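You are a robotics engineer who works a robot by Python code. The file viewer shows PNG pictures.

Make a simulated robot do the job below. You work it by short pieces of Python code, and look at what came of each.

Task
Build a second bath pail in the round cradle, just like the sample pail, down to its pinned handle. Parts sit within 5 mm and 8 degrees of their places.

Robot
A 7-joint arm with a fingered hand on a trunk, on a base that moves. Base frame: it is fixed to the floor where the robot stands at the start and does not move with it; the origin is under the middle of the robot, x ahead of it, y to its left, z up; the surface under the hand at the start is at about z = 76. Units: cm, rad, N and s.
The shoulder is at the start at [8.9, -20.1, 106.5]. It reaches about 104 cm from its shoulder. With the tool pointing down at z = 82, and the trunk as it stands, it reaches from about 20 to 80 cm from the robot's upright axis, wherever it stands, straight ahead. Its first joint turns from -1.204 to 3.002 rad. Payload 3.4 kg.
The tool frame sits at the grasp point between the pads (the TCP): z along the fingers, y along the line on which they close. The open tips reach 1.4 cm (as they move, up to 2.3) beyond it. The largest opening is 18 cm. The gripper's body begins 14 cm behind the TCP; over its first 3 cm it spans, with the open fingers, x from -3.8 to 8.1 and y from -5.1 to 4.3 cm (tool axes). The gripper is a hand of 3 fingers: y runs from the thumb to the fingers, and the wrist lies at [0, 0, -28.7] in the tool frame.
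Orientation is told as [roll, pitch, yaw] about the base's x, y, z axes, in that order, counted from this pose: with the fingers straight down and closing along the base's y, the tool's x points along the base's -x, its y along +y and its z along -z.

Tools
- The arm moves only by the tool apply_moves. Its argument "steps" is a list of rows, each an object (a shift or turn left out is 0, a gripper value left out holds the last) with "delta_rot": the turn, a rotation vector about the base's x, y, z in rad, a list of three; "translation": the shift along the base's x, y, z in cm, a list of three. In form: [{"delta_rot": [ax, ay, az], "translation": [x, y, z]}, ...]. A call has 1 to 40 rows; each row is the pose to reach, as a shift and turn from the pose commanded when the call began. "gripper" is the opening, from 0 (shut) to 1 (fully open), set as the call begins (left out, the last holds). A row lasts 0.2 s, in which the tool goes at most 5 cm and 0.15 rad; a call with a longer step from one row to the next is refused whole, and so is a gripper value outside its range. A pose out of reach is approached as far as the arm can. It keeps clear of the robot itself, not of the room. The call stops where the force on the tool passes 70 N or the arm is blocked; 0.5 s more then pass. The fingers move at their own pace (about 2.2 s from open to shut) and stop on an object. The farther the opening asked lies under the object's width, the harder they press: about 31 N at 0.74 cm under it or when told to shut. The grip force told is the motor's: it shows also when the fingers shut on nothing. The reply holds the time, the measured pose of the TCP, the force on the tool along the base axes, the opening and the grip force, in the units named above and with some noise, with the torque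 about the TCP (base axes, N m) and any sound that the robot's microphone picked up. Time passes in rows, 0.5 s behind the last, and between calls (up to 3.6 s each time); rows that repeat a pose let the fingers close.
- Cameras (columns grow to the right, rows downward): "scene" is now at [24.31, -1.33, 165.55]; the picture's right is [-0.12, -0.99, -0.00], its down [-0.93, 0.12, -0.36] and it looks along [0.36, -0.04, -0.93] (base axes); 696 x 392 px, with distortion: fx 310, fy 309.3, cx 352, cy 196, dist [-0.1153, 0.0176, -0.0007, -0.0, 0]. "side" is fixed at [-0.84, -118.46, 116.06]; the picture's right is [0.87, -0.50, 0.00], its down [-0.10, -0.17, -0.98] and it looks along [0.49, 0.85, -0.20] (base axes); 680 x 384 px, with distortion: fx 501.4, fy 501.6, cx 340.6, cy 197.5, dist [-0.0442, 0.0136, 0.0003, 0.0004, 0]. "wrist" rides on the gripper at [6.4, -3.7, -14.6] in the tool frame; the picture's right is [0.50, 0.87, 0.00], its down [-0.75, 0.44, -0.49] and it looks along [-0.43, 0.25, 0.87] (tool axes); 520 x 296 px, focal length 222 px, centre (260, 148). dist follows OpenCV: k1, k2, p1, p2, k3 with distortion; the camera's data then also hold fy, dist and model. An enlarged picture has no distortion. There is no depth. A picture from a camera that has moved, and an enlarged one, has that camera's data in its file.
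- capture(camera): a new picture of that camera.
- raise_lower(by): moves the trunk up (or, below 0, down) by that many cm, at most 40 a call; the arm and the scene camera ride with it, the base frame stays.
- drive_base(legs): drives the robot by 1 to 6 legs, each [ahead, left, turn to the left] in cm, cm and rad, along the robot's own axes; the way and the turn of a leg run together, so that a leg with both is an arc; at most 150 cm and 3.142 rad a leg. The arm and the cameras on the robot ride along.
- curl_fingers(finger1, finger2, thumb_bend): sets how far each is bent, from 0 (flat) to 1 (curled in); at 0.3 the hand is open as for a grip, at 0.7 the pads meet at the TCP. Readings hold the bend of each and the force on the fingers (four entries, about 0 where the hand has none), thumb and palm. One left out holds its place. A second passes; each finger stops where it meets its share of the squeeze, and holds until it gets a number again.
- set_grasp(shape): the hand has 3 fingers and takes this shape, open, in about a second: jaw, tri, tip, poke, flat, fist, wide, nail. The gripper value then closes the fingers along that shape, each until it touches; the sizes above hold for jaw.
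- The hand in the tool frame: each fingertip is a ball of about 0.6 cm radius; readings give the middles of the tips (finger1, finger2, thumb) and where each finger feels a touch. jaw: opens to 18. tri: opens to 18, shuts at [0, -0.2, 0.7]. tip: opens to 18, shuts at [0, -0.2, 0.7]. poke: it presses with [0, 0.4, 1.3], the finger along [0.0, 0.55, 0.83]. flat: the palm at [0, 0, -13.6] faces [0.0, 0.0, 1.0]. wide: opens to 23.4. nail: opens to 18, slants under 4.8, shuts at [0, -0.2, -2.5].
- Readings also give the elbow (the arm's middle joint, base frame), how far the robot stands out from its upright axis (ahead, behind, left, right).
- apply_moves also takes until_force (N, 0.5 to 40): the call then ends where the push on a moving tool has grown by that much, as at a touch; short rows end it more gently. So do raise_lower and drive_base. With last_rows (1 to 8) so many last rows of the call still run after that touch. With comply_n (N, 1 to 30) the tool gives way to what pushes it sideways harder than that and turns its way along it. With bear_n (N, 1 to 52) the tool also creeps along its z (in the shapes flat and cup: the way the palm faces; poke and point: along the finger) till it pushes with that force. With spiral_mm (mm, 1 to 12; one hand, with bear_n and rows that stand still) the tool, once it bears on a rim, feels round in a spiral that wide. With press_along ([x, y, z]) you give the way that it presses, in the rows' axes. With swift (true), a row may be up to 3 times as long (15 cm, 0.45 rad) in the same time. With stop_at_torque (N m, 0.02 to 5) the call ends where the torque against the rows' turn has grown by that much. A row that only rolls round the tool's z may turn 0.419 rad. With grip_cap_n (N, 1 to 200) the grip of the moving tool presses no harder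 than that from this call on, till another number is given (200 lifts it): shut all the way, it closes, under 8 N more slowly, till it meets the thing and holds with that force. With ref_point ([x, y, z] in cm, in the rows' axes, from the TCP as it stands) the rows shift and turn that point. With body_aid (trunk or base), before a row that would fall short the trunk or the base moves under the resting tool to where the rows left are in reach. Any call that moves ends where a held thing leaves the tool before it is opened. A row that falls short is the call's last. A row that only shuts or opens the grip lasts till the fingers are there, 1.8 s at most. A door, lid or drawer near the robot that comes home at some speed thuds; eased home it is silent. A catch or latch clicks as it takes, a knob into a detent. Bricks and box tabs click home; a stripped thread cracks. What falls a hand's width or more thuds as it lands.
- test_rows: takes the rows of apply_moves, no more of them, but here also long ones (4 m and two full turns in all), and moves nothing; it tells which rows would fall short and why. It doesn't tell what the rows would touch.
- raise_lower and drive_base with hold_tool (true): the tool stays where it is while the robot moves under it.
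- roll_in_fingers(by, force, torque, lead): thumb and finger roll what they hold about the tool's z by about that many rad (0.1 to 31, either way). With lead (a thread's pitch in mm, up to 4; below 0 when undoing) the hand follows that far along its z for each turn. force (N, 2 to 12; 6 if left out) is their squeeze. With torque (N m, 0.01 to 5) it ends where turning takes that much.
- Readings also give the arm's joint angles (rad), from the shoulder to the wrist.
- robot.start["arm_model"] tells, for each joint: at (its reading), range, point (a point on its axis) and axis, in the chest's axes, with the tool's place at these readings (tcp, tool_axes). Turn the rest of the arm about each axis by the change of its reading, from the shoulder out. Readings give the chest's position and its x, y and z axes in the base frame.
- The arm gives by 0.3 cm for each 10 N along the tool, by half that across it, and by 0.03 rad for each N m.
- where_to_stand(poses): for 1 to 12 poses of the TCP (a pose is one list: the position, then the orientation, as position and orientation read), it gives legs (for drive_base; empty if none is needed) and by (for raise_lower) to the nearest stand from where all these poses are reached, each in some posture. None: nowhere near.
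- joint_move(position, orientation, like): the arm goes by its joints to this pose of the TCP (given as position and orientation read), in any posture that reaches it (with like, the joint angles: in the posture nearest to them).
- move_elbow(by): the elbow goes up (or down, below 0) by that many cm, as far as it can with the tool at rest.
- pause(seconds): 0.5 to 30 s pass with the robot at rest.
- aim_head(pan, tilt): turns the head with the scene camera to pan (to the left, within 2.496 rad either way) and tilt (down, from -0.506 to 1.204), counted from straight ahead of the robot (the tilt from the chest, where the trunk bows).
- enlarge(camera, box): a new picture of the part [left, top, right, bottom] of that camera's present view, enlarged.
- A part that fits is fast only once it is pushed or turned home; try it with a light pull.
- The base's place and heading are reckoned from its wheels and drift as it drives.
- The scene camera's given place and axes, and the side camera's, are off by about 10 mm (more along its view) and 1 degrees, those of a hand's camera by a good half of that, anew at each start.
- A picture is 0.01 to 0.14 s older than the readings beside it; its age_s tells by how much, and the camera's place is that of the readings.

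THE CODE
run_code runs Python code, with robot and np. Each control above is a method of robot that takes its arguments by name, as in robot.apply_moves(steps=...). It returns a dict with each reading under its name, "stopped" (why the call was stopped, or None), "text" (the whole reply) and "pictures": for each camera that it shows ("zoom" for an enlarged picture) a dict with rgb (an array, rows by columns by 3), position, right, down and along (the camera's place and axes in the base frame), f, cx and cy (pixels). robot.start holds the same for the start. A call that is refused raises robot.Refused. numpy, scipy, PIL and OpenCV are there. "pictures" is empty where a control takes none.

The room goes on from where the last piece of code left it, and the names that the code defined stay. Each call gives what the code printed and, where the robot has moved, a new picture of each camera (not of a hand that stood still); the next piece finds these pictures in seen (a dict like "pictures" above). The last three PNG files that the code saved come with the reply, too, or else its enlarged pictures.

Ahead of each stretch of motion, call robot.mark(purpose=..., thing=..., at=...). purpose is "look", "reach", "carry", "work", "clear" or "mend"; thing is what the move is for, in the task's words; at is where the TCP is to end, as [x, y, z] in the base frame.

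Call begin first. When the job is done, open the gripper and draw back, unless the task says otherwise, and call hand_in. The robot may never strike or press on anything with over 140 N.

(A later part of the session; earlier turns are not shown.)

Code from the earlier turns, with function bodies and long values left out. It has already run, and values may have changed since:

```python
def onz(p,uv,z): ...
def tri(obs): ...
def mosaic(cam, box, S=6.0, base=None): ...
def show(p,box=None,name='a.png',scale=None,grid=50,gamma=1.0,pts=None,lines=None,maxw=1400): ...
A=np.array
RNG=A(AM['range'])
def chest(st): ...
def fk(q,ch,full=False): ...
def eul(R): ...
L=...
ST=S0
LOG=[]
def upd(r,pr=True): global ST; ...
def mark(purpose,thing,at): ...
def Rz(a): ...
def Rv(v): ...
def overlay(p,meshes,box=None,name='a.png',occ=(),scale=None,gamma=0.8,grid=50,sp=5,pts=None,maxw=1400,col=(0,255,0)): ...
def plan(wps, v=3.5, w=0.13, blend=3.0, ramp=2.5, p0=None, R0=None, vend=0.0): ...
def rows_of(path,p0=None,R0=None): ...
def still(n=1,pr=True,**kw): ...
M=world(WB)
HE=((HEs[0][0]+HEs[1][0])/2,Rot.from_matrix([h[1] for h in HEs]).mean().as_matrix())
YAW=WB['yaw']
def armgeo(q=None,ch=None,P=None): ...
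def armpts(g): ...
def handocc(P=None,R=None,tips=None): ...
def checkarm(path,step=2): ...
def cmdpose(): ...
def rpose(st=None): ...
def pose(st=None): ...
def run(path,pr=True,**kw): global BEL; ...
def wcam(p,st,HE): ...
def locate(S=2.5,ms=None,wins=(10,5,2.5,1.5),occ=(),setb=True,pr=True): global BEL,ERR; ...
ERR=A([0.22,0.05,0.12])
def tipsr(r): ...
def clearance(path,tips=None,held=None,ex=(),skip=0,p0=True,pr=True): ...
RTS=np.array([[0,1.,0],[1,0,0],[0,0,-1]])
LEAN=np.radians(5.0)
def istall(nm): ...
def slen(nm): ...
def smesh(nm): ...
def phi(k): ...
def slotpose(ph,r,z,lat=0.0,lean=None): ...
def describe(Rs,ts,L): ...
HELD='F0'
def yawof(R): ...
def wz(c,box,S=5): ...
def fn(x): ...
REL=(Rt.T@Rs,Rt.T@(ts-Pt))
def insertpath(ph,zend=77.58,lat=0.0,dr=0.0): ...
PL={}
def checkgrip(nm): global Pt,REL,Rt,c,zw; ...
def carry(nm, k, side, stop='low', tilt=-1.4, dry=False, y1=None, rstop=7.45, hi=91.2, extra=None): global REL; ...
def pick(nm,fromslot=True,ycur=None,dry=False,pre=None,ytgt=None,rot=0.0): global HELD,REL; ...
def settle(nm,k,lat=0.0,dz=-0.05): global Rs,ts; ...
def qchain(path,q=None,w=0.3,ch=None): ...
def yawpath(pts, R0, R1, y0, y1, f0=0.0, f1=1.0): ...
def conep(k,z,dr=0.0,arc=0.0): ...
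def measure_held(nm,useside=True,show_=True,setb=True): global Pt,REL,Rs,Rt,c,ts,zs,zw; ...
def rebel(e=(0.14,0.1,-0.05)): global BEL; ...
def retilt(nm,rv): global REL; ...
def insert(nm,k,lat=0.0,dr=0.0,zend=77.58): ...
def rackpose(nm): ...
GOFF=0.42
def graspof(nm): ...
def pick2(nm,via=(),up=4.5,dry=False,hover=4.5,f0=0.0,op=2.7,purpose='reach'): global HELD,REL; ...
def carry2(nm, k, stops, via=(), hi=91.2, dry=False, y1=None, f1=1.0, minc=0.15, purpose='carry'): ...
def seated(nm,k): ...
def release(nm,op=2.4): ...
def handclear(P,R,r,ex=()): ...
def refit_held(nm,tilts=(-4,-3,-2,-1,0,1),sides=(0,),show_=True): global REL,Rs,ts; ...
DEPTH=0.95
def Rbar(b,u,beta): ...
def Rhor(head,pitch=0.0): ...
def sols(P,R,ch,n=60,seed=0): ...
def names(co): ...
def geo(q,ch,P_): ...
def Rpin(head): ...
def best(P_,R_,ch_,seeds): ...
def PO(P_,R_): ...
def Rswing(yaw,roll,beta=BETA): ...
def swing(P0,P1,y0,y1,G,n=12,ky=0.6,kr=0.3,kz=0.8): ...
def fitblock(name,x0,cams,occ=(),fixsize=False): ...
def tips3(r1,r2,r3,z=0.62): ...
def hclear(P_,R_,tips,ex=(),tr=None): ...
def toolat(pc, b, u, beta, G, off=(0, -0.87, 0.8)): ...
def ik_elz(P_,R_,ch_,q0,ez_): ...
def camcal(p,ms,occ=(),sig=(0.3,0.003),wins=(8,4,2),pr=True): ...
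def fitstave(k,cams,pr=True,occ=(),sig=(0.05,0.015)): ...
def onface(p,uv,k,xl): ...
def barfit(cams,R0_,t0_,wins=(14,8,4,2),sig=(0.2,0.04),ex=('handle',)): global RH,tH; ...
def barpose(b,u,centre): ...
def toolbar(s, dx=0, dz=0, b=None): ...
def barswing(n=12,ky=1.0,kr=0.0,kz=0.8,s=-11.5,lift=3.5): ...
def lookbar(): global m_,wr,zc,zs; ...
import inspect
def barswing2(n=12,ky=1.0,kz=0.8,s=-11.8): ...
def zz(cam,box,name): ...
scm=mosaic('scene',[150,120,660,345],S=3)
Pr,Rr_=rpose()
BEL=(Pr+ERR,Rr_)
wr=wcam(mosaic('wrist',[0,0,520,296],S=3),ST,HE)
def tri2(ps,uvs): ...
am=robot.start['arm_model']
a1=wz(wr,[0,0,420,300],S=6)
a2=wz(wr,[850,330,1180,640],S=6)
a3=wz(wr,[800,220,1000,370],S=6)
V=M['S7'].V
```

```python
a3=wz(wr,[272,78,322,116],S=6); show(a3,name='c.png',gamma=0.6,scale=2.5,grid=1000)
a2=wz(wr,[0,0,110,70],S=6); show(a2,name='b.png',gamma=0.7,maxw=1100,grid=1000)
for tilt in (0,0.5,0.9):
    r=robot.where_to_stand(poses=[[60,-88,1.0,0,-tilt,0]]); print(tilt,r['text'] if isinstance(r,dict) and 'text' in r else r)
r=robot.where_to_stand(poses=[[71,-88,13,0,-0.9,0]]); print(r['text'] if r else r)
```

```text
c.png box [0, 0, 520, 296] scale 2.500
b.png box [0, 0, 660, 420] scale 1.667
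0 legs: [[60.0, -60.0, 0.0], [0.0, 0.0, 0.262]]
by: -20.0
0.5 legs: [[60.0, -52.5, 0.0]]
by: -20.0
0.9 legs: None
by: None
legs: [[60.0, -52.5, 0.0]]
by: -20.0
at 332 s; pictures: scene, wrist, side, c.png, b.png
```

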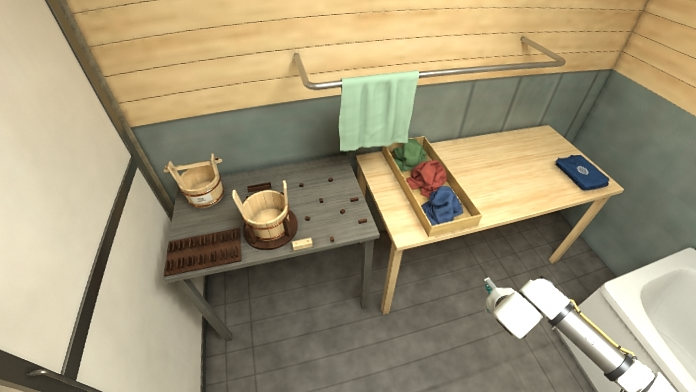

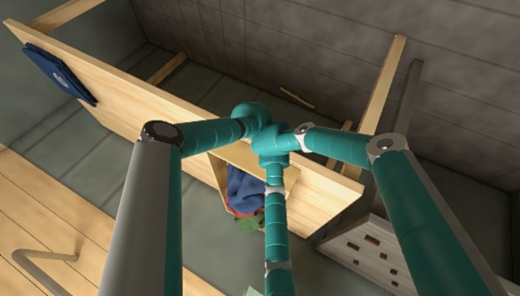

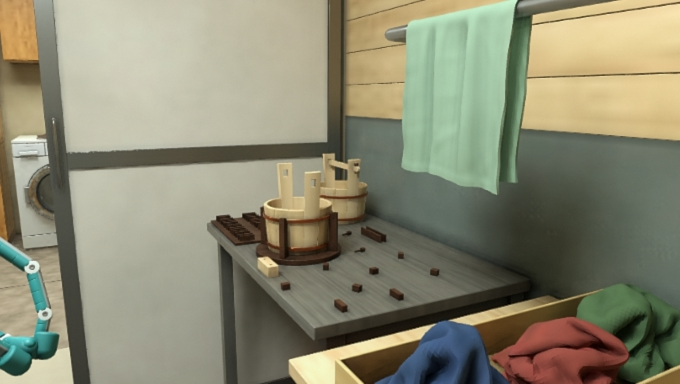

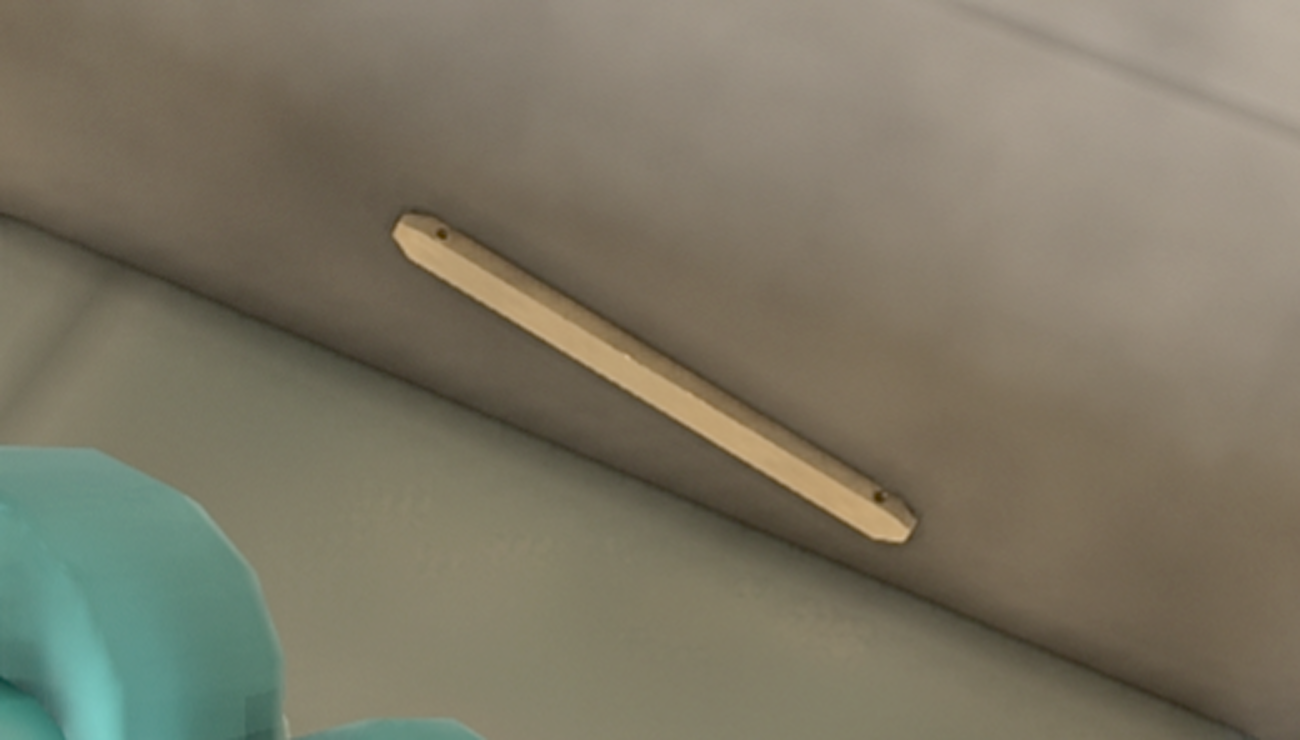

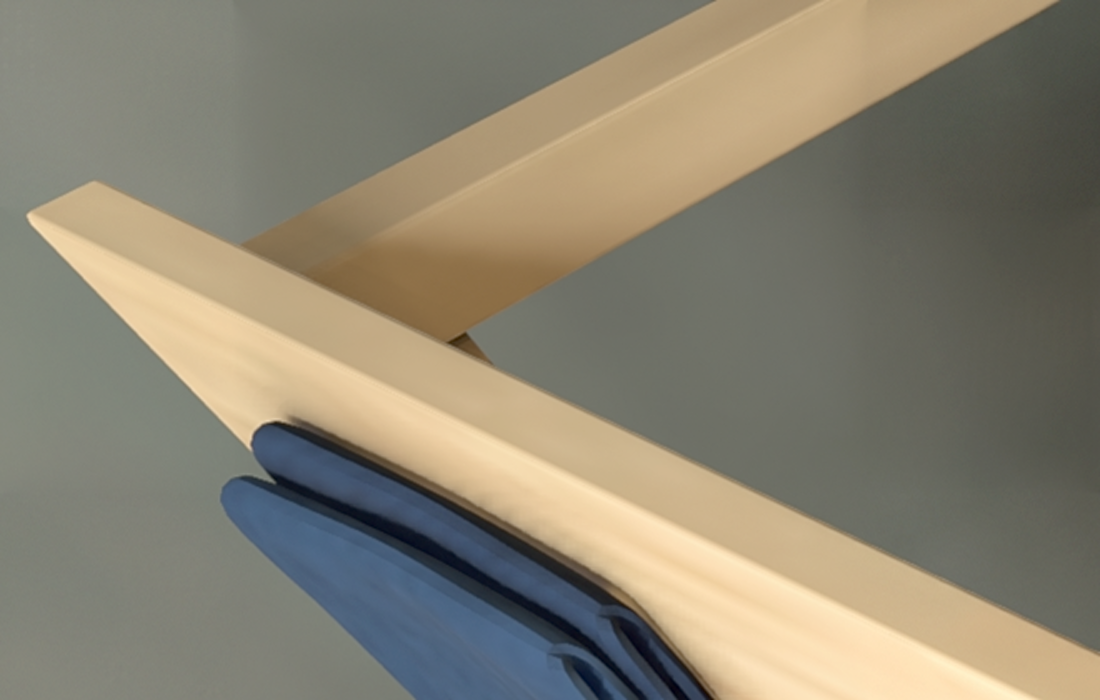

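```python
print(list(M.keys()))
ch=chest(ST); print(ch)
q=A(ST['joint angles']); out=fk(q,ch,full=True); print(type(out),len(out)); 
for o in out: print(np.round(o,2) if not isinstance(o,(list,tuple)) else [np.round(x,2) for x in o])
print(armgeo())
print(type(LOG), len(LOG), LOG[-1] if not isinstance(LOG[-1],dict) else LOG[-1].keys())
import dis
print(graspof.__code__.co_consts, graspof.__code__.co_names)
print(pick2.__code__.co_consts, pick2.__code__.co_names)
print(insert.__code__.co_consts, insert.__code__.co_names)
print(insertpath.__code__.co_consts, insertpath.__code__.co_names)
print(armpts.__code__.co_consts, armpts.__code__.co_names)
```

```text
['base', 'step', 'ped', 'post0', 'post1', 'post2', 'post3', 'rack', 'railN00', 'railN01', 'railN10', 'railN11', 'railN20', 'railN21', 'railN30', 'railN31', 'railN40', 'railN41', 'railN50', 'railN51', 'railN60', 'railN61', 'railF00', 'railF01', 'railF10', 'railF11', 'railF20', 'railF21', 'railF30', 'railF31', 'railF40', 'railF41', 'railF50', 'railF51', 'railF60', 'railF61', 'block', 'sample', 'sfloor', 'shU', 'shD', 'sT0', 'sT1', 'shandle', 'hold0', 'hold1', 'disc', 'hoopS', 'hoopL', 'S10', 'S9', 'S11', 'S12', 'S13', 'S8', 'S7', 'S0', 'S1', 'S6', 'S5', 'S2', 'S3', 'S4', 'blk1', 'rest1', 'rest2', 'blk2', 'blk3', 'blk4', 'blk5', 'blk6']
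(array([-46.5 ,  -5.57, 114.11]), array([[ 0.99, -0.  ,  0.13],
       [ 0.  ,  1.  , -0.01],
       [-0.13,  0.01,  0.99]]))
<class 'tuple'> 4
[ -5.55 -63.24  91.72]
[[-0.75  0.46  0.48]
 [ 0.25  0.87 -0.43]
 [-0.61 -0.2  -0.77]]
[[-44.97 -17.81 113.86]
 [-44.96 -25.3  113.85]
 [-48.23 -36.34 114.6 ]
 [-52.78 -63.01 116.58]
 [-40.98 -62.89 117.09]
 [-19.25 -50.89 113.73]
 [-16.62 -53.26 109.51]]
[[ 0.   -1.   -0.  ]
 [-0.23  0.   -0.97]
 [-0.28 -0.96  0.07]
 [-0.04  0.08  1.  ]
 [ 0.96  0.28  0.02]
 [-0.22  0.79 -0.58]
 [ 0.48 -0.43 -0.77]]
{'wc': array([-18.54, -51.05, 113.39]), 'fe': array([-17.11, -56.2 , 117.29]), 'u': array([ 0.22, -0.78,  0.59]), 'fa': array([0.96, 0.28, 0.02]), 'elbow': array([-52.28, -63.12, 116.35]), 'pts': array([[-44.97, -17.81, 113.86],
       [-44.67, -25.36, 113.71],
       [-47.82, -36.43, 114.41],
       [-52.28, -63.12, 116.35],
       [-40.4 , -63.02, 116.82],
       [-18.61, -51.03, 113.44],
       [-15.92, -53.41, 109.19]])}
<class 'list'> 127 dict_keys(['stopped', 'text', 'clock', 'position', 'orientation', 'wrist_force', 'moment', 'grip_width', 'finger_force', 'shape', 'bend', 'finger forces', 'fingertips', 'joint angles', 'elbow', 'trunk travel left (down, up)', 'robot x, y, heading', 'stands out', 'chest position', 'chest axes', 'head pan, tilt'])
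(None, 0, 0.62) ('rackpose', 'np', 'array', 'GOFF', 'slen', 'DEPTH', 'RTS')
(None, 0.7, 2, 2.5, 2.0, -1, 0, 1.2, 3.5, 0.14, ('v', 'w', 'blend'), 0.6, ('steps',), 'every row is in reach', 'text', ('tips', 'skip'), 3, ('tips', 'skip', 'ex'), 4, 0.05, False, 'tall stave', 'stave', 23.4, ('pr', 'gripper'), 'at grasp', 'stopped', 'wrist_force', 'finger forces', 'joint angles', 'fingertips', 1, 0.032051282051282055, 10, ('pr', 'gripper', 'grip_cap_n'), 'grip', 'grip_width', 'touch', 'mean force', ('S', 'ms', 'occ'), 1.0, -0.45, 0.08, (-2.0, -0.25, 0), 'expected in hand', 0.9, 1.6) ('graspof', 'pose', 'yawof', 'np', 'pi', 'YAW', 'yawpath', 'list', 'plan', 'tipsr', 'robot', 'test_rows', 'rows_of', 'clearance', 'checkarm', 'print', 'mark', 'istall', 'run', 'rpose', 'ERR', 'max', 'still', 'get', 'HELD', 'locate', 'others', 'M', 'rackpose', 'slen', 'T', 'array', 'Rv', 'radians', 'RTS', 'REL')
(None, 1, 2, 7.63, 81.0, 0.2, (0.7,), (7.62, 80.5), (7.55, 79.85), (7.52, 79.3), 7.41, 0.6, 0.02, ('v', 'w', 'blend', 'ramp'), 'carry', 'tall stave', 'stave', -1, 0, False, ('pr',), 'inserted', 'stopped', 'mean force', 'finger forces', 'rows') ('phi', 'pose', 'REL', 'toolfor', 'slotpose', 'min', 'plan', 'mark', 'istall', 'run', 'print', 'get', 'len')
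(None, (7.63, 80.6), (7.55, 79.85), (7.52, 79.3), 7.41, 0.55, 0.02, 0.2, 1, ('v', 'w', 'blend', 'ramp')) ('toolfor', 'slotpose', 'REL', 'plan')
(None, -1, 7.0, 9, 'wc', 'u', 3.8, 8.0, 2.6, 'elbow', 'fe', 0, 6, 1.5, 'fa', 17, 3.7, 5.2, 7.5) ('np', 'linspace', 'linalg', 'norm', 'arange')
at 332 s; pictures: none, as the robot has not moved
```

```python
seen_=set()
for s in LOG:
    cz=round(s['chest position'][2]); 
    if cz not in seen_:
        seen_.add(cz); ax=A(s['chest axes']); print(s['clock'],s['chest position'],s['robot x, y, heading'],'pitch',round(np.degrees(np.arcsin(-ax[0,2])),1), s['trunk travel left (down, up)'], s['stands out'])
print('GOFF',GOFF,'DEPTH',DEPTH,'RTS',RTS,'REL',REL,'HELD',HELD)
names_=[k for k in globals() if isinstance(globals()[k],dict) and not k.startswith('_')]
print(names_)
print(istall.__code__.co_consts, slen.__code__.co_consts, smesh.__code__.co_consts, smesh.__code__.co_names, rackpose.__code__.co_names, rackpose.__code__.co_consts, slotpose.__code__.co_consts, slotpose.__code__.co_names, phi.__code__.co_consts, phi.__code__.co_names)
for s in LOG[-127:]:
    if s['finger_force']>15 : print(s['clock'],s['position'],s['orientation'],s['grip_width'],s['finger forces'],s['fingertips'],s['shape'])
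```

```text
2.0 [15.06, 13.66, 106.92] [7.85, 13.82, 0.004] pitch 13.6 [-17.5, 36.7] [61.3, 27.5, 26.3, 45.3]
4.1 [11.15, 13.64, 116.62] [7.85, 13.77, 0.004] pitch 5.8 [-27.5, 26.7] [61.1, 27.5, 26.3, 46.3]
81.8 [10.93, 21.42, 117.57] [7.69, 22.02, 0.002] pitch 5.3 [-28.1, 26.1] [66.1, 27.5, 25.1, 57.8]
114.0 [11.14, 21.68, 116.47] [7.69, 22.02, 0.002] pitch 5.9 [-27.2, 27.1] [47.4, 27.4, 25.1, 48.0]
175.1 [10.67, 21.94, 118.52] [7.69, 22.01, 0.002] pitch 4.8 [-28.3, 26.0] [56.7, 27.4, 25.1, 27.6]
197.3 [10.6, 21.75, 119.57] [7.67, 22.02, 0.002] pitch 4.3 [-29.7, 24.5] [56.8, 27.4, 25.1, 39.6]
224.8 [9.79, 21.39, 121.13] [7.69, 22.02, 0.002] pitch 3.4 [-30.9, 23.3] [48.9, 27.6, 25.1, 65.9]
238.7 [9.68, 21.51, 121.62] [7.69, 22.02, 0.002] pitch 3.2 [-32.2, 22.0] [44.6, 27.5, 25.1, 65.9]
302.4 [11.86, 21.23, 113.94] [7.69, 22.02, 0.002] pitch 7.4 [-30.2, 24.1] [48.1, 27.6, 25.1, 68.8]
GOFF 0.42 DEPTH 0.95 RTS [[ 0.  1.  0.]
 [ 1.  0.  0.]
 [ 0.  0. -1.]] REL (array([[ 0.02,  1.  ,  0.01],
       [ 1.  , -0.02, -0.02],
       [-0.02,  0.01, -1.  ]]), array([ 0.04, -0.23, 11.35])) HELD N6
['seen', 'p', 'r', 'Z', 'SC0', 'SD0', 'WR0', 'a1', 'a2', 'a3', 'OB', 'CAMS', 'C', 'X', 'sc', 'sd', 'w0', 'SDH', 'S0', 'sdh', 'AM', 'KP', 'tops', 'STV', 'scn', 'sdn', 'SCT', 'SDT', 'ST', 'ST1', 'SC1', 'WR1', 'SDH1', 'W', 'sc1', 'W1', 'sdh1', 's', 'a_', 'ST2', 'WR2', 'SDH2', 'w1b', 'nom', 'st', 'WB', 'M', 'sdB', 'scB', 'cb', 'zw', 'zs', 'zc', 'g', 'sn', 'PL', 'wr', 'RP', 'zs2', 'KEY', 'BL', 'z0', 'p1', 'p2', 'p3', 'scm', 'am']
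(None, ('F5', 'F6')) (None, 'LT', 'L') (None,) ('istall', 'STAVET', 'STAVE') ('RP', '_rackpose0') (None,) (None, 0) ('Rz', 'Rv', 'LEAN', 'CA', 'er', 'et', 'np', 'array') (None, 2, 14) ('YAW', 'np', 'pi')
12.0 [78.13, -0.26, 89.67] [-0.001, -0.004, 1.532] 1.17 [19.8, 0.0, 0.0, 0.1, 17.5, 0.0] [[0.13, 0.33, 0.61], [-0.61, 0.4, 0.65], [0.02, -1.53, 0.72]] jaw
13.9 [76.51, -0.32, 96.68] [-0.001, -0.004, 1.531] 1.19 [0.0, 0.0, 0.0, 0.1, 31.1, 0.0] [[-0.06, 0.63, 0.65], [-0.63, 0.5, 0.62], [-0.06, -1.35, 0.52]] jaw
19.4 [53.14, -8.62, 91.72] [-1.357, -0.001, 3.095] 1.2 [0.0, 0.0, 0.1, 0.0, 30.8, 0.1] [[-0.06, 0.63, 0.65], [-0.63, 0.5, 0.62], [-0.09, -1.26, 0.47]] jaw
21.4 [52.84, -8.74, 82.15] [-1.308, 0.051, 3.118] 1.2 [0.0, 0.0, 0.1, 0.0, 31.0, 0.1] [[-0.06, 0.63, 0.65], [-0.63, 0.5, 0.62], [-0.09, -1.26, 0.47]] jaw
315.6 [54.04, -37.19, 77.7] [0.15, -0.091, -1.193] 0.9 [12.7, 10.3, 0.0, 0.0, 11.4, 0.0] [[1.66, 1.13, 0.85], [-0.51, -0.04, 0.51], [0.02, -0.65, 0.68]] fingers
at 332 s; pictures: none, as the robot has not moved
```

```python
import dis,io
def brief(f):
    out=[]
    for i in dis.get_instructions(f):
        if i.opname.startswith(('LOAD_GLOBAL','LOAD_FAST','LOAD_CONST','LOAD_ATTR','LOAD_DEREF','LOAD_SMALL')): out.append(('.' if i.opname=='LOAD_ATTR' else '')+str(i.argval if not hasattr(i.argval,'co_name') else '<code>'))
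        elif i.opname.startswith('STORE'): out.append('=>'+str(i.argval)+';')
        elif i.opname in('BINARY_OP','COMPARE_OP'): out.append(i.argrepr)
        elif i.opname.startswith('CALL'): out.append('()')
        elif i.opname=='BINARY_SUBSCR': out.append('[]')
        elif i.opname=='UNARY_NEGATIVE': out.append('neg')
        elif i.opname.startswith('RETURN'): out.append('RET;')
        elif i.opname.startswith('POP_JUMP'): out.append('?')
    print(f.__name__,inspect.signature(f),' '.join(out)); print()
for f in (conep,slotpose,graspof,carry2,insert,release,seated,pick2,measure_held,locate,run,upd,rebel,still,yawpath,plan,mark): brief(f)
print(LEAN,L,LT,PL.keys(),PL[7] if 7 in PL else None)
```

```text
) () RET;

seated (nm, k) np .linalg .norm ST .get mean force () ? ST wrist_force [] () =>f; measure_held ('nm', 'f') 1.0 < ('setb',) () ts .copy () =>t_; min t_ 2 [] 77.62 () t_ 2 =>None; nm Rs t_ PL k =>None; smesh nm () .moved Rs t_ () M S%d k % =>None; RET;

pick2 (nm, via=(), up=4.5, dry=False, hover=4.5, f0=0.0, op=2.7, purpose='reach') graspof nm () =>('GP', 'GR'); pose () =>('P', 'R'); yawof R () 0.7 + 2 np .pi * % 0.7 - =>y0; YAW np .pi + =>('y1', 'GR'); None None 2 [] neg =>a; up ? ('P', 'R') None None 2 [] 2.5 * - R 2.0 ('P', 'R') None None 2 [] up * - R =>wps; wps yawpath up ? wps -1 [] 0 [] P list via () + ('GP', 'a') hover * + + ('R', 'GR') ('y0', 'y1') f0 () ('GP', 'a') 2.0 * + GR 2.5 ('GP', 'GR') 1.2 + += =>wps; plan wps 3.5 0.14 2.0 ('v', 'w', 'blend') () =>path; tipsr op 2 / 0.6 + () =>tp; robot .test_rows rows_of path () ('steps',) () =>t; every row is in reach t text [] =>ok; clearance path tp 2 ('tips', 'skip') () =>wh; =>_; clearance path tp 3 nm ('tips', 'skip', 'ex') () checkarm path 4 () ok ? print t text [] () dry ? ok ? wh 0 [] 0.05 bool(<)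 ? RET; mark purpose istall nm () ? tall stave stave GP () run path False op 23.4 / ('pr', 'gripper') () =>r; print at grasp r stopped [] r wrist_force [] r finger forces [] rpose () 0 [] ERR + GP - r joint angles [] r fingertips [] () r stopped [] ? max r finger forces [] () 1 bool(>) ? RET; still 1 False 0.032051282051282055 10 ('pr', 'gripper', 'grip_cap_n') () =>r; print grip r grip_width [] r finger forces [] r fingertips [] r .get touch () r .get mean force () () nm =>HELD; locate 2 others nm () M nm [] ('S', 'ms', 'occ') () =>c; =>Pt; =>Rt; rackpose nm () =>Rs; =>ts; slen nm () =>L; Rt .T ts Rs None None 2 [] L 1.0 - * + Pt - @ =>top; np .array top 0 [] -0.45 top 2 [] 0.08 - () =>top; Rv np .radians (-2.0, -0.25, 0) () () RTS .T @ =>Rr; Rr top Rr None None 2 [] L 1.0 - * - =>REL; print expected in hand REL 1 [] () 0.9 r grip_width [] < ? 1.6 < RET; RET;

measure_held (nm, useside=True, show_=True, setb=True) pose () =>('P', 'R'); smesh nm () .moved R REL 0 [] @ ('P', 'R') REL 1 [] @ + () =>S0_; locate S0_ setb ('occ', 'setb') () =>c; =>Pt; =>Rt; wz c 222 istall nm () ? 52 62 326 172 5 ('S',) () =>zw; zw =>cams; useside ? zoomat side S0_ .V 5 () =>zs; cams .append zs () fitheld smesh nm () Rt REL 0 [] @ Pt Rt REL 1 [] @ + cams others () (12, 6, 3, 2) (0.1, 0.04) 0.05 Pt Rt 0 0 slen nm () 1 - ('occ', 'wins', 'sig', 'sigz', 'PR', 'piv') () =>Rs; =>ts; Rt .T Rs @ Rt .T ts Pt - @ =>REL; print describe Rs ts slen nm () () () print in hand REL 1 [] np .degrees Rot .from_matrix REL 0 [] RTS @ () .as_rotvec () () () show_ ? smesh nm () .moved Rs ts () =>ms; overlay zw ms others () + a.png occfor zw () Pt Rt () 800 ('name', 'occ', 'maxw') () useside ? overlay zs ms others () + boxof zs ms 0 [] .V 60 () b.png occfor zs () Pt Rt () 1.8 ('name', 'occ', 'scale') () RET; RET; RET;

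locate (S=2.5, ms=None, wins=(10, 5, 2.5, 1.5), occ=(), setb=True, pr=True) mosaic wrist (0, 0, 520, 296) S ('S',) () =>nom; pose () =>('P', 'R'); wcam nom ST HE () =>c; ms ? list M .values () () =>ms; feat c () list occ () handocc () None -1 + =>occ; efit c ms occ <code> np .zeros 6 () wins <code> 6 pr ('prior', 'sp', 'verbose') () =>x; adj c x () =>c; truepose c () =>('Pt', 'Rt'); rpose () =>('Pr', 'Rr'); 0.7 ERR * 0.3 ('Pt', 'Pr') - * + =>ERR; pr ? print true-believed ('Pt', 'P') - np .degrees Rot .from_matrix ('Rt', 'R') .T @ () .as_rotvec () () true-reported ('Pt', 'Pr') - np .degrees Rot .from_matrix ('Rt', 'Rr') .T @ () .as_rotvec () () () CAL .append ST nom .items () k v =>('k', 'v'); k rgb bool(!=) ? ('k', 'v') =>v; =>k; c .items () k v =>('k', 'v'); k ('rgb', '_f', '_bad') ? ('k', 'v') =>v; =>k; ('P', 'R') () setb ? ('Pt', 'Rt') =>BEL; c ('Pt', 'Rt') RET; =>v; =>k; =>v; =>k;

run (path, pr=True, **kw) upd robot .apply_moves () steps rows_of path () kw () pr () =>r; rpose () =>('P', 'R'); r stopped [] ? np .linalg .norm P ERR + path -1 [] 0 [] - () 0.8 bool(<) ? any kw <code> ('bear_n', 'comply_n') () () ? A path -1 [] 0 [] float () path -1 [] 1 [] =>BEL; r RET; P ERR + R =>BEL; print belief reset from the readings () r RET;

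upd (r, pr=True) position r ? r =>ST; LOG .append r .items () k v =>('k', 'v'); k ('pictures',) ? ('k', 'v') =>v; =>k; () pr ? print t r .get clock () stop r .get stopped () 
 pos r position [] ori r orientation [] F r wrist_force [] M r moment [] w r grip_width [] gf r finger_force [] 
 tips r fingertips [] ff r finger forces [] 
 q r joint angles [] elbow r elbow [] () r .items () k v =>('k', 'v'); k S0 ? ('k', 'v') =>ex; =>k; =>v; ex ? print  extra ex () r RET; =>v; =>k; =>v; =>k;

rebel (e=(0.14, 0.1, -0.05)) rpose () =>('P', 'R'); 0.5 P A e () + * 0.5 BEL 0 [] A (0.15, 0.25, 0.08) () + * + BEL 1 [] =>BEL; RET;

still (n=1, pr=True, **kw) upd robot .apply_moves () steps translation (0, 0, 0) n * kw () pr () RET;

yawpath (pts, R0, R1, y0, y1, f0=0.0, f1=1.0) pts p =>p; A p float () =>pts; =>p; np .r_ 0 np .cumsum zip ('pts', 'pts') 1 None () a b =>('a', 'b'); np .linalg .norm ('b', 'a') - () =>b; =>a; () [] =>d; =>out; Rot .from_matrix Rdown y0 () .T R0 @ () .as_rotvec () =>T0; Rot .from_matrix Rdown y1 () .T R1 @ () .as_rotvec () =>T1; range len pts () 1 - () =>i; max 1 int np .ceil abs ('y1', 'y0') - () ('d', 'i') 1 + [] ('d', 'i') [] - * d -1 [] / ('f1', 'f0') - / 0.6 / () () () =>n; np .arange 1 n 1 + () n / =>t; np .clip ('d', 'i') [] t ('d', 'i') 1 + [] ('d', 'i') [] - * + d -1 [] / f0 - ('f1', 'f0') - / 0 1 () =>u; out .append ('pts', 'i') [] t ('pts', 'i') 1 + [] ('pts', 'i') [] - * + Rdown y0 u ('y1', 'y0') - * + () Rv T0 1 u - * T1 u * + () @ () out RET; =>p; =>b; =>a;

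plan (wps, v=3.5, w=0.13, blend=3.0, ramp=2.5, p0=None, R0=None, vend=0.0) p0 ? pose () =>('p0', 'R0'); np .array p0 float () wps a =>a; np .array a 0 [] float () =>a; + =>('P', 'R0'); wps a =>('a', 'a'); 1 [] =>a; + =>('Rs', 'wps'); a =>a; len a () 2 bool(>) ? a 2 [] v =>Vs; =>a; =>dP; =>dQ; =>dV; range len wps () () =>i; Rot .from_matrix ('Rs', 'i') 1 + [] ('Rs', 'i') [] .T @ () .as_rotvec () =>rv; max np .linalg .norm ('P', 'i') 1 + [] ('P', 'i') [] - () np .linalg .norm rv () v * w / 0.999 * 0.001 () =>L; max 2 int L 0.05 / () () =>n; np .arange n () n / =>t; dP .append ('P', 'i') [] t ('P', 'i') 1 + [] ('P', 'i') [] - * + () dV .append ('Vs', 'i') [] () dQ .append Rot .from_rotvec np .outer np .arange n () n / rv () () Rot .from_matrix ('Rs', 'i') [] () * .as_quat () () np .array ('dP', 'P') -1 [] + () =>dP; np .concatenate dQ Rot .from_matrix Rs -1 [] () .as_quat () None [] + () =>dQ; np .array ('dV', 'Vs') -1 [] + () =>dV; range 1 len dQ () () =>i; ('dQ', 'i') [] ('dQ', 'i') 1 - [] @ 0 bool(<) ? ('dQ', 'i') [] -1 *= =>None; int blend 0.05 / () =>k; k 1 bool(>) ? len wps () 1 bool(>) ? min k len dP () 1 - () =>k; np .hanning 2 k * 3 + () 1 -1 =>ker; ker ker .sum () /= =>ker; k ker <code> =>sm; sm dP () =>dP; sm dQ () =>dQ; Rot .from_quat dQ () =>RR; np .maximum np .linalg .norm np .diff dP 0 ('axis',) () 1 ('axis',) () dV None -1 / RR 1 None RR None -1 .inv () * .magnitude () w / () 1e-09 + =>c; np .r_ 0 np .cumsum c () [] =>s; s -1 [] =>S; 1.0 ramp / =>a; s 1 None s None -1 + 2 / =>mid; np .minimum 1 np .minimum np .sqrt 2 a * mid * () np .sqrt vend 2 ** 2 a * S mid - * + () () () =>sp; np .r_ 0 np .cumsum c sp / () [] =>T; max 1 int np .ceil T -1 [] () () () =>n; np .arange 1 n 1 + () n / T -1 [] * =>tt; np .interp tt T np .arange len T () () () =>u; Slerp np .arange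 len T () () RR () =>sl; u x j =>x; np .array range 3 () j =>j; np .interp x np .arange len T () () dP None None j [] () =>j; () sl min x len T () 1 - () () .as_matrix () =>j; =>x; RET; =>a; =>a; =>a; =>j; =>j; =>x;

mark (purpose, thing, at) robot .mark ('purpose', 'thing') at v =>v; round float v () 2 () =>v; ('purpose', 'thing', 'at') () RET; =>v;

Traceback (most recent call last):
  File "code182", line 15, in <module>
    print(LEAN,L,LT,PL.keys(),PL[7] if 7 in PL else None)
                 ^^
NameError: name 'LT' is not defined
at 332 s; pictures: none, as the robot has not moved
```

```python
for f in (conep,slotpose,graspof,carry2,insert,release,slen,fitstave): brief(f)
print(LEAN,slen('F5'),slen('N6'),{k:v[0] for k,v in PL.items()})
for k in (6,7,8,13,0,1): print(k,describe(PL[k][1],PL[k][2],slen(PL[k][0])))
```

```text
conep (k, z, dr=0.0, arc=0.0) slotpose phi k () arc 8.0 / + 7.41 0.0875 z 77.6 - * + dr + z () RET;

slotpose (ph, r, z, lat=0.0, lean=None) Rz ph () Rv 0 lean ? LEAN lean 0 () @ CA er ph () r * + et ph () lat * + np .array 0 0 z () + RET;

graspof (nm) rackpose nm () =>('R', 't'); ('t', 'R') np .array GOFF 0 slen nm () DEPTH - 0.62 + () @ + R RTS @ RET;

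carry2 (nm, k, stops, via=(), hi=91.2, dry=False, y1=None, f1=1.0, minc=0.15, purpose='carry') pose () =>('P', 'R'); YAW np .pi + =>('y0', 'y1'); ? phi k () np .pi 2 / - y1 =>('y1', 'hi'); WB zr [] - =>up; stops s =>s; toolfor conep k s () () REL () () =>tail; =>s; tail -1 [] (2.0,) + tail -1 =>None; abs ('y1', 'y0') - () 0.8 bool(>) ? 0.12 0.0 =>f; y0 f ('y1', 'y0') - * + =>ya; ('P', 'R') None None 2 [] 3.5 * - =>P1; A P1 0 [] P1 1 [] P 2 [] () =>P; P1 R 1.5 P 0 0 up 1.0 - + Rdown ya () =>wps; P 2 [] up + 0.8 + =>zt_; yawpath P 0 0 up 0.8 + + via x y =>x; =>y; x y zt_ =>y; =>x; + tail 0 [] 0 [] (0, 0, 0.8) + + Rdown ya () tail 0 [] 1 [] ya y1 0 f1 () =>tw; wps P 0 0 up 0.8 + + Rdown ya () tw + tail + += =>wps; plan wps 3.5 0.14 2.0 ('v', 'w', 'blend') () =>path; robot .test_rows rows_of path () ('steps',) () =>t; every row is in reach t text [] =>ok; clearance path smesh nm () .moved REL () nm 3 ('held', 'ex', 'skip') () =>wh; =>wo; clearance path None -4 smesh nm () .moved REL () nm 4 ('held', 'ex', 'skip') () checkarm path 2 () ok ? print t text [] () dry ? ok ? wh 0 [] 0.15 bool(<) ? wo 0 [] minc bool(<) ? RET; M .pop nm None () mark purpose istall nm () ? tall stave stave path -1 [] 0 [] () run path path -1 [] + False ('pr',) () =>r; print at stop r stopped [] r wrist_force [] r finger forces [] r grip_width [] r joint angles [] () r stopped [] None RET; =>s; =>y; =>x;

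insert (nm, k, lat=0.0, dr=0.0, zend=77.58) phi k () =>ph; pose () =>('P', 'R'); ('P', 'R') REL 1 [] @ + 2 [] =>z0; toolfor slotpose ph 7.63 dr + min 81.0 z0 0.2 - () lat () REL () () (0.7,) + (7.62, 80.5) (7.55, 79.85) (7.52, 79.3) 7.41 zend r_ z_ =>('r_', 'z_'); toolfor slotpose ('ph', 'r_') dr + ('z_', 'lat') () REL () () =>z_; =>r_; + =>wps; plan wps 0.6 0.02 0.2 1 ('v', 'w', 'blend', 'ramp') () =>path; mark carry istall nm () ? tall stave stave path -1 [] 0 [] () run ('path', 'path') -1 [] 2 * + False ('pr',) () =>r; print inserted r stopped [] r .get mean force () r finger forces [] len path () rows () RET; =>z_; =>r_;

release (nm, op=2.4) pose () =>('P', 'R'); mark clear istall nm () ? tall stave stave P () still 1 False op 23.4 / ('pr', 'gripper') () =>r; print released r grip_width [] r finger forces [] r .get mean force () () RET;

slen (nm) istall nm () ? WB LT [] RET; WB L [] RET;

fitstave (k, cams, pr=True, occ=(), sig=(0.05, 0.015)) PL k [] =>('nm', 'R_'); =>t_; fitheld smesh nm () ('R_', 't_') cams others S%d k % () list occ () + (6, 3, 2) sig 0.02 (0, 0, 2.0) False ('occ', 'wins', 'sig', 'sigz', 'piv', 'verbose') () =>('R_', 't_'); ('nm', 'R_') t_ PL k =>None; smesh nm () .moved ('R_', 't_') () M S%d k % =>None; pr ? print describe ('R_', 't_') slen nm () () () RET; RET;

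0.08726646259971647 21.38 11.93 {10: 'F0', 9: 'N0', 11: 'F1', 12: 'N1', 13: 'F2', 8: 'N2', 7: 'F5', 0: 'F6', 1: 'F4', 6: 'F3', 5: 'N3', 2: 'N4', 3: 'N5', 4: 'N6'}
6 slot 6 foot r 7.37 z 77.62 lat +0.00 | top r 8.56 lat -0.03 | lean 5.7 side -0.1 twist -0.1
7 slot 7 foot r 7.39 z 77.64 lat -0.08 | top r 9.43 lat +0.00 | lean 5.5 side 0.2 twist 0.5
8 slot 8 foot r 7.42 z 77.64 lat +0.04 | top r 8.44 lat -0.02 | lean 4.9 side -0.3 twist -0.5
13 slot 13 foot r 7.48 z 77.59 lat +0.08 | top r 8.48 lat +0.07 | lean 4.8 side -0.1 twist 0.1
0 slot 0 foot r 7.39 z 77.65 lat -0.03 | top r 9.38 lat +0.13 | lean 5.3 side 0.4 twist 0.3
1 slot 1 foot r 7.45 z 77.62 lat +0.01 | top r 8.49 lat +0.06 | lean 5.0 side 0.2 twist -0.1
at 332 s; pictures: none, as the robot has not moved
```

```python
nm,Rs7,ts7=PL[7]; LT=slen(nm)
GP=ts7+Rs7@A([GOFF,0,LT-DEPTH+0.62]); GR=Rs7@RTS
print(GP,eul(GR),yawof(GR))
base=A(ST['robot x, y, heading']); tgt=A([7.7,12.0]); off=A([base[0]-tgt[0],base[1]-tgt[1],0])
P,R=pose(); y0=(yawof(R)+0.7)%(2*np.pi)-0.7; y1=YAW+np.pi; print(y0,y1)
Ph=GP-GR[:,2]*6.5+off
wps=yawpath([P,Ph],R,GR,y0,y1)
path=plan(wps,v=4,w=0.145,blend=2); print(len(path))
up=[(GP+off,GR),(GP+off+[0,0,14],GR)]
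print(robot.test_rows(steps=rows_of(path))['text'])
print(robot.test_rows(steps=rows_of(path[2::3]+[path[-1]]+up))['text'])
checkarm(path)
```

```text
[ 53.03 -12.13  98.55] [-0.1  -0.    3.11] -3.1755748237019015
-0.48263503252869544 3.098832086915932
27
every row is in reach
fingertips at the last pose, as now bent (base frame): [[-6.5, -29.7, 105.4], [-6.1, -30.6, 104.2], [-5.2, -29.2, 104.3]]
every row is in reach
fingertips at the last pose, as now bent (base frame): [[-6.5, -29.1, 112.9], [-6.1, -30.0, 111.7], [-5.2, -28.6, 111.8]]
towel/rail clearance [55.86 58.  ] end q [ 1.77  1.07 -1.14  1.83 -1.33  1.97 -0.7 ] elbow [-24.03 -57.63 116.62]
at 332 s; pictures: scene, wrist, side
```

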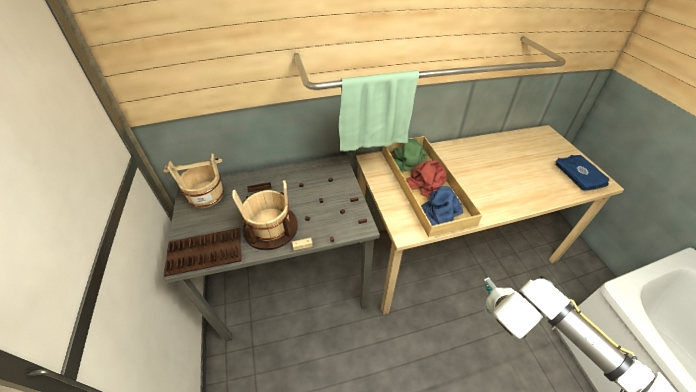

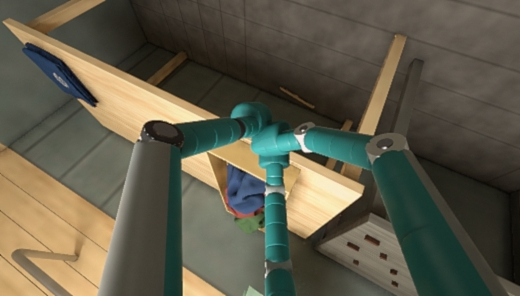

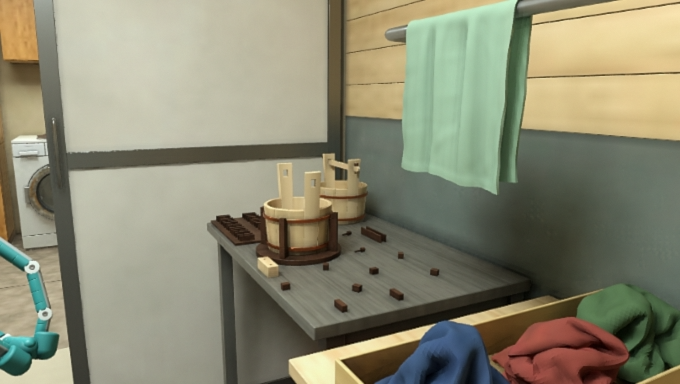

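```python
from scipy.optimize import minimize
def chestat(bx,by,h,pitch,z=89.3):
    Rc=Rz(h)@Rv(A([0,pitch,0])); return A([bx,by,0])+Rz(h)@A([0.4+28.9*np.sin(pitch),-0.4,z]),Rc
def edge_x(y): return 29+0.043*(y+48)
def benchd(p):   # distance of a point to the bench top slab
    dx=edge_x(p[1])-p[0]; dz=max(72.2-p[2],p[2]-75.2,0)
    return np.hypot(max(dx,0),dz) if (dx>0 or dz>0) else dx
def armline(q,ch):
    p,R,pts,axs=fk(q,ch,full=True); sh=pts[1]; el=sh+axs[2]*38.5; wc=p-R[:,2]*28.7
    return p,R,sh,el,pts[3],wc
def solve(h,pitch,ext=21.2,clr=8.5,seed=0):
    rs=np.random.RandomState(seed); best=None
    lo,hi=A(RNG)[:,0]+0.08,A(RNG)[:,1]-0.08
    for _ in range(12):
        x0=np.r_[rs.uniform([0,0,-1.5,0.2,-2,-0.5,-2],[1.5,0.8,1.5,0.8,2,0.5,2]),-12,-87]
        def parts(x):
            ch=chestat(x[7],x[8],h,pitch); p,R,sh,el,e2,wc=armline(x[:7],ch); return p+R[:,2]*ext,R,sh,el
        cons=[dict(type='eq',fun=lambda x:np.r_[parts(x)[0][1:]-[-88,0.3],10*parts(x)[1][2,0],10*parts(x)[1][1,2]]),
              dict(type='ineq',fun=lambda x:np.r_[[benchd(parts(x)[2]+t*(parts(x)[3]-parts(x)[2]))-clr for t in np.linspace(0,1,15)],parts(x)[1][2,1]])]
        r=minimize(lambda x:-parts(x)[0][0],x0,constraints=cons,bounds=list(zip(lo,hi))+[(-60,20),(-130,-40)],method='SLSQP',options=dict(maxiter=200))
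        if r.success and (best is None or r.fun<best.fun-0.01): best=r; bp=parts(r.x)
    print('h',round(h,2),'pitch',round(pitch,2),'tip',bp[0],'q',best.x[:7],'base',best.x[7:],'sh',bp[2],'el',bp[3],'tool tilt',np.degrees(np.arccos(-bp[1][2,2])).round(1),'head',(lambda c:c[0]+c[1]@A([4,0,63]))(chestat(*best.x[7:],h,pitch)))
    return best.x
for h,pt in ((0.7,0.6),(0.7,0.85),(0.4,0.75)): solve(h,pt)
```

```text
h 0.7 pitch 0.6 tip [ 96.3 -88.    0.3] q [ 0.87  0.24  0.7   0.65  1.3  -0.03 -1.31] base [-14.48 -80.77] sh [ 12.24 -84.58  88.49] el [ 25.93 -85.23  52.51] tool tilt 57.9 head [ 28.29 -45.26 139.04]
h 0.7 pitch 0.85 tip [ 96.62 -88.     0.3 ] q [ 1.13  0.25  0.69  0.63  1.3  -0.03 -1.31] base [-18.73 -84.06] sh [ 11.94 -84.55  88.2 ] el [ 26.3  -85.24  52.48] tool tilt 57.8 head [ 36.66 -37.93 127.87]
h 0.4 pitch 0.75 tip [ 96.5 -88.    0.3] q [ 1.09  0.16  0.4   0.64  1.3  -0.03 -1.31] base [-15.35 -74.29] sh [ 12.05 -84.56  88.31] el [ 26.16 -85.24  52.49] tool tilt 57.8 head [ 45.57 -48.97 132.67]
at 332 s; pictures: none, as the robot has not moved
```

```python
mark('mend','tall stave',Ph-off)
run(path,gripper=2.7/23.4)
if not ST['stopped']:
    r=robot.aim_head(pan=-0.124,tilt=1.196); upd(r,False)
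    b=A(ST['robot x, y, heading'])
    r=robot.drive_base(legs=[[float(tgt[0]-b[0]),float(tgt[1]-b[1]),0]]); upd(r)
    print(ST['robot x, y, heading'],ST['chest position'])
    Pr,Rr_=rpose(); BEL=(Pr+ERR,Rr_); print(pose()[0],Ph-off)
```

```text
t 338.5 stop None 
 pos [-5.21, -30.22, 104.79] ori [-0.098, -0.007, 3.109] F [0.8, 0.4, -0.5] M [-0.01, 0.02, -0.02] w 2.58 gf 0.1 
 tips [[1.7, 0.96, 0.7], [-1.67, 0.99, 0.74], [-0.03, -2.01, 0.73]] ff [0.1, 0.1, 0.0, 0.1, 0.0, 0.0] 
 q [1.939, 1.11, -1.316, 1.855, -1.258, 1.913, -0.702] elbow [-24.96, -58.05, 118.45]
 extra {"joints allow a turn about the tool's z of": [3.665, -2.269]}
t 343.5 stop None 
 pos [52.26, -11.51, 104.88] ori [-0.096, -0.006, 3.132] F [0.2, -0.5, 0.0] M [0.01, 0.02, 0.0] w 2.58 gf 0.1 
 tips [[1.7, 0.96, 0.7], [-1.67, 0.99, 0.74], [-0.03, -2.01, 0.73]] ff [0.0, 0.0, 0.0, 0.1, 0.0, 0.0] 
 q [1.937, 1.11, -1.316, 1.855, -1.258, 1.913, -0.703] elbow [33.1, -39.56, 118.59]
[7.04, 12.44, 0.02] [11.09, 12.23, 113.37]
[ 52.58 -11.37 104.87] [ 53.03 -12.75 105.02]
at 344 s; pictures: scene, wrist, side
```

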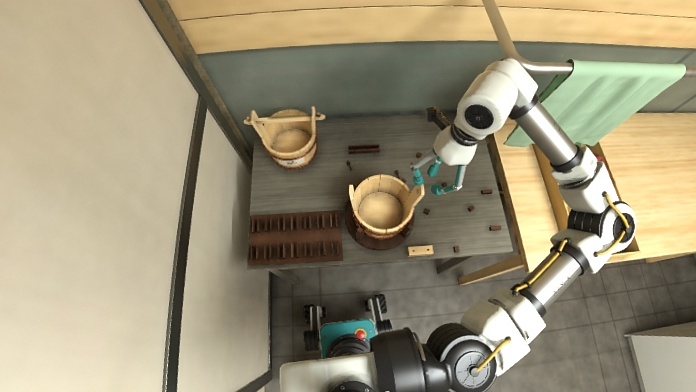

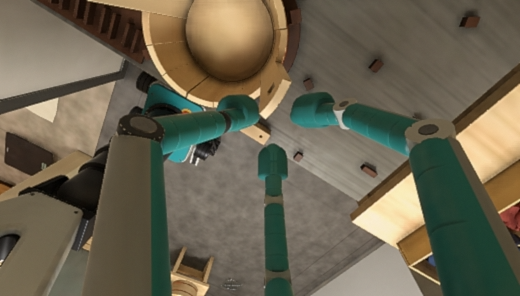

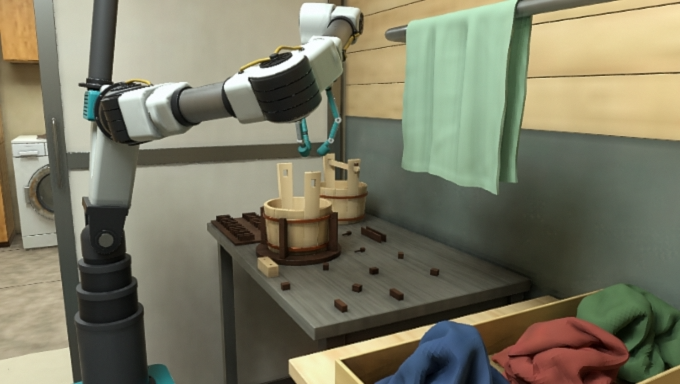

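```python
brief(rows_of); brief(cmdpose); brief(wcam)
ERR0=ERR.copy()
c,Pt,Rt=locate(2.5,None,(30,20,10,5,2.5,1.5))
overlay(c,list(M.values()),name='a.png',occ=handocc()[:-1],maxw=1300)
print(Pt,eul(Rt))
```

```text
rows_of (path, p0=None, R0=None) p0 ? pose () =>('p0', 'R0'); =>out; np .zeros 3 () =>prev; path =>('p', 'R'); Rot .from_matrix ('R', 'R0') .T @ () .as_rotvec () =>rv; np .linalg .norm rv () =>n; n 1e-06 bool(>) ? rv 1 2 np .pi * n / - * =>alt; np .linalg .norm ('alt', 'prev') - () np .linalg .norm ('rv', 'prev') - () bool(<) ? alt =>rv; rv =>('prev', 'out'); .append ('p', 'p0') - x =>x; round float x () 3 () =>x; rv x =>x; round float x () 4 () =>x; ('translation', 'delta_rot') () out RET; =>x; =>x;

cmdpose () A ST fingertips [] () =>tp; =>Ps; np .random .default_rng 1 () =>rs; =>acc; range 6 () =>i; rs .uniform -0.05 0.05 3 () =>d; robot .test_rows translation d x =>x; float x () =>x; ('steps',) () =>r; acc .append A r fingertips at the last pose, as now bent (base frame) [] () d - () np .mean acc 0 () =>T; pose () =>('P', 'R'); ('T', 'tp') R .T @ - .mean 0 () RET; =>x;

wcam (p, st, HE) st ST ? pose () rpose st () =>('P', 'R'); p .items () k v =>('k', 'v'); ('k', 'v') =>q; =>k; =>v; ('P', 'R') HE 0 [] @ + q position =>None; ('R', 'HE') 1 [] @ .T q right =>None; q down =>None; q along =>None; q RET; =>v; =>k;

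n [857] med 0.36 in1px 0.84
true-believed [-0.08 -0.7  -0.2 ] [ 0.04  0.18 -0.19] true-reported [ 0.24 -0.57 -0.21] [ 0.04  0.18 -0.19]
a.png box [0, 0, 1300, 740] scale 1.000
[ 52.5  -12.08 104.67] [-0.1  -0.01  3.13]
at 344 s; pictures: a.png
```

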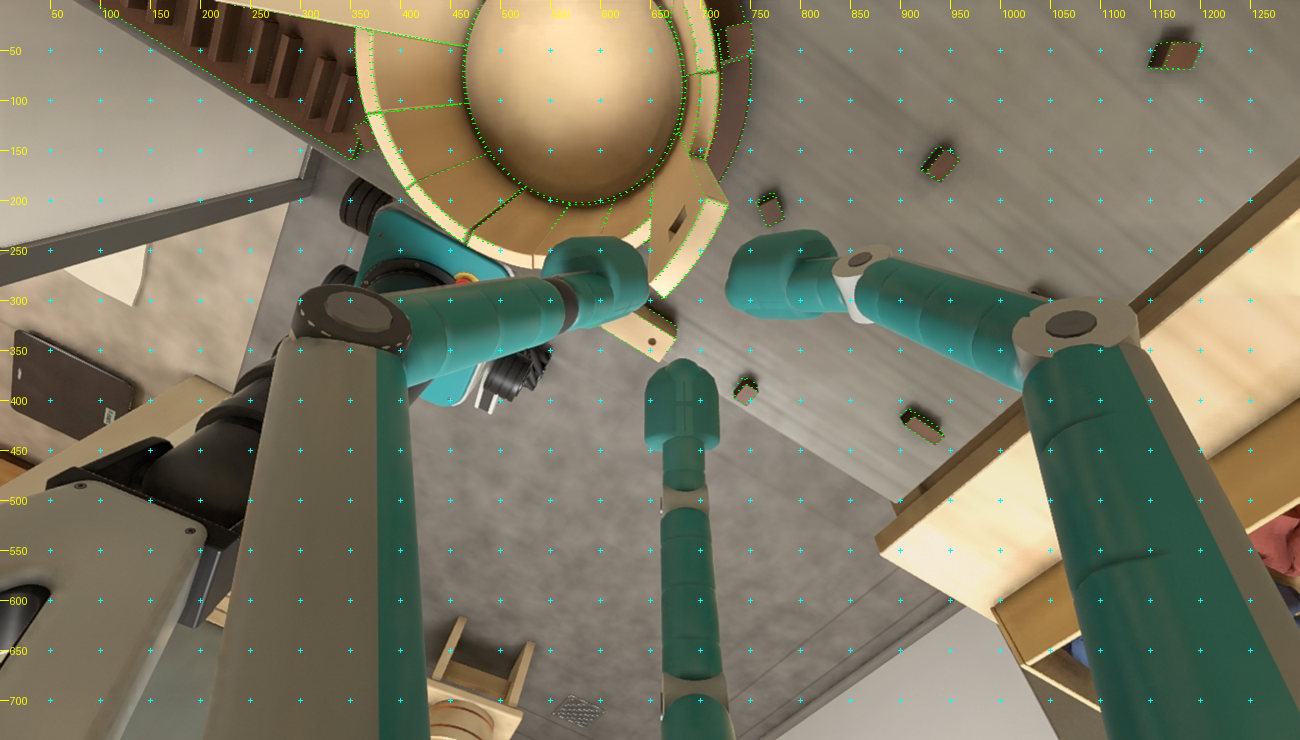

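```python
ERR=Pt-rpose()[0]
GP=ts7+Rs7@A([GOFF,0,LT-1.15+0.62]); GR=Rs7@RTS
wps=[(GP-GR[:,2]*2.5,GR,2.2),(GP,GR,1.2)]
path=plan(wps,v=2.5,w=0.1,blend=1.0)
print(clearance(path,tips=tipsr(2.7/2+0.6),skip=0))
mark('mend','tall stave',GP)
run(path+[path[-1]],pr=False)
print(ST['stopped'],ST['wrist_force'],ST['finger forces'],rpose()[0]+ERR-GP)
c,Pt,Rt=locate(2.5)
print('off',Rt.T@(GP-Pt))
overlay(c,list(M.values()),name='a.png',occ=handocc()[:-1],maxw=1300)
```

```text
clearance hand (np.float64(0.43), 'S7', 6) held (9, '', 0) of 7 rows
((np.float64(0.43), 'S7', 6), (9, '', 0))
None [0.9, 0.3, -0.2] [0.1, 0.0, 0.1, 0.0, 0.0, 0.0] [ 0.07  0.06 -0.08]
n [1000] med 0.46 in1px 0.81
true-believed [ 0.05  0.01 -0.  ] [ 0.13 -0.08  0.02] true-reported [ 0.21 -0.62 -0.13] [ 0.07  0.15 -0.21]
off [-0.05  0.01 -0.  ]
a.png box [0, 0, 1300, 740] scale 1.000
at 345 s; pictures: scene, wrist, side, a.png
```

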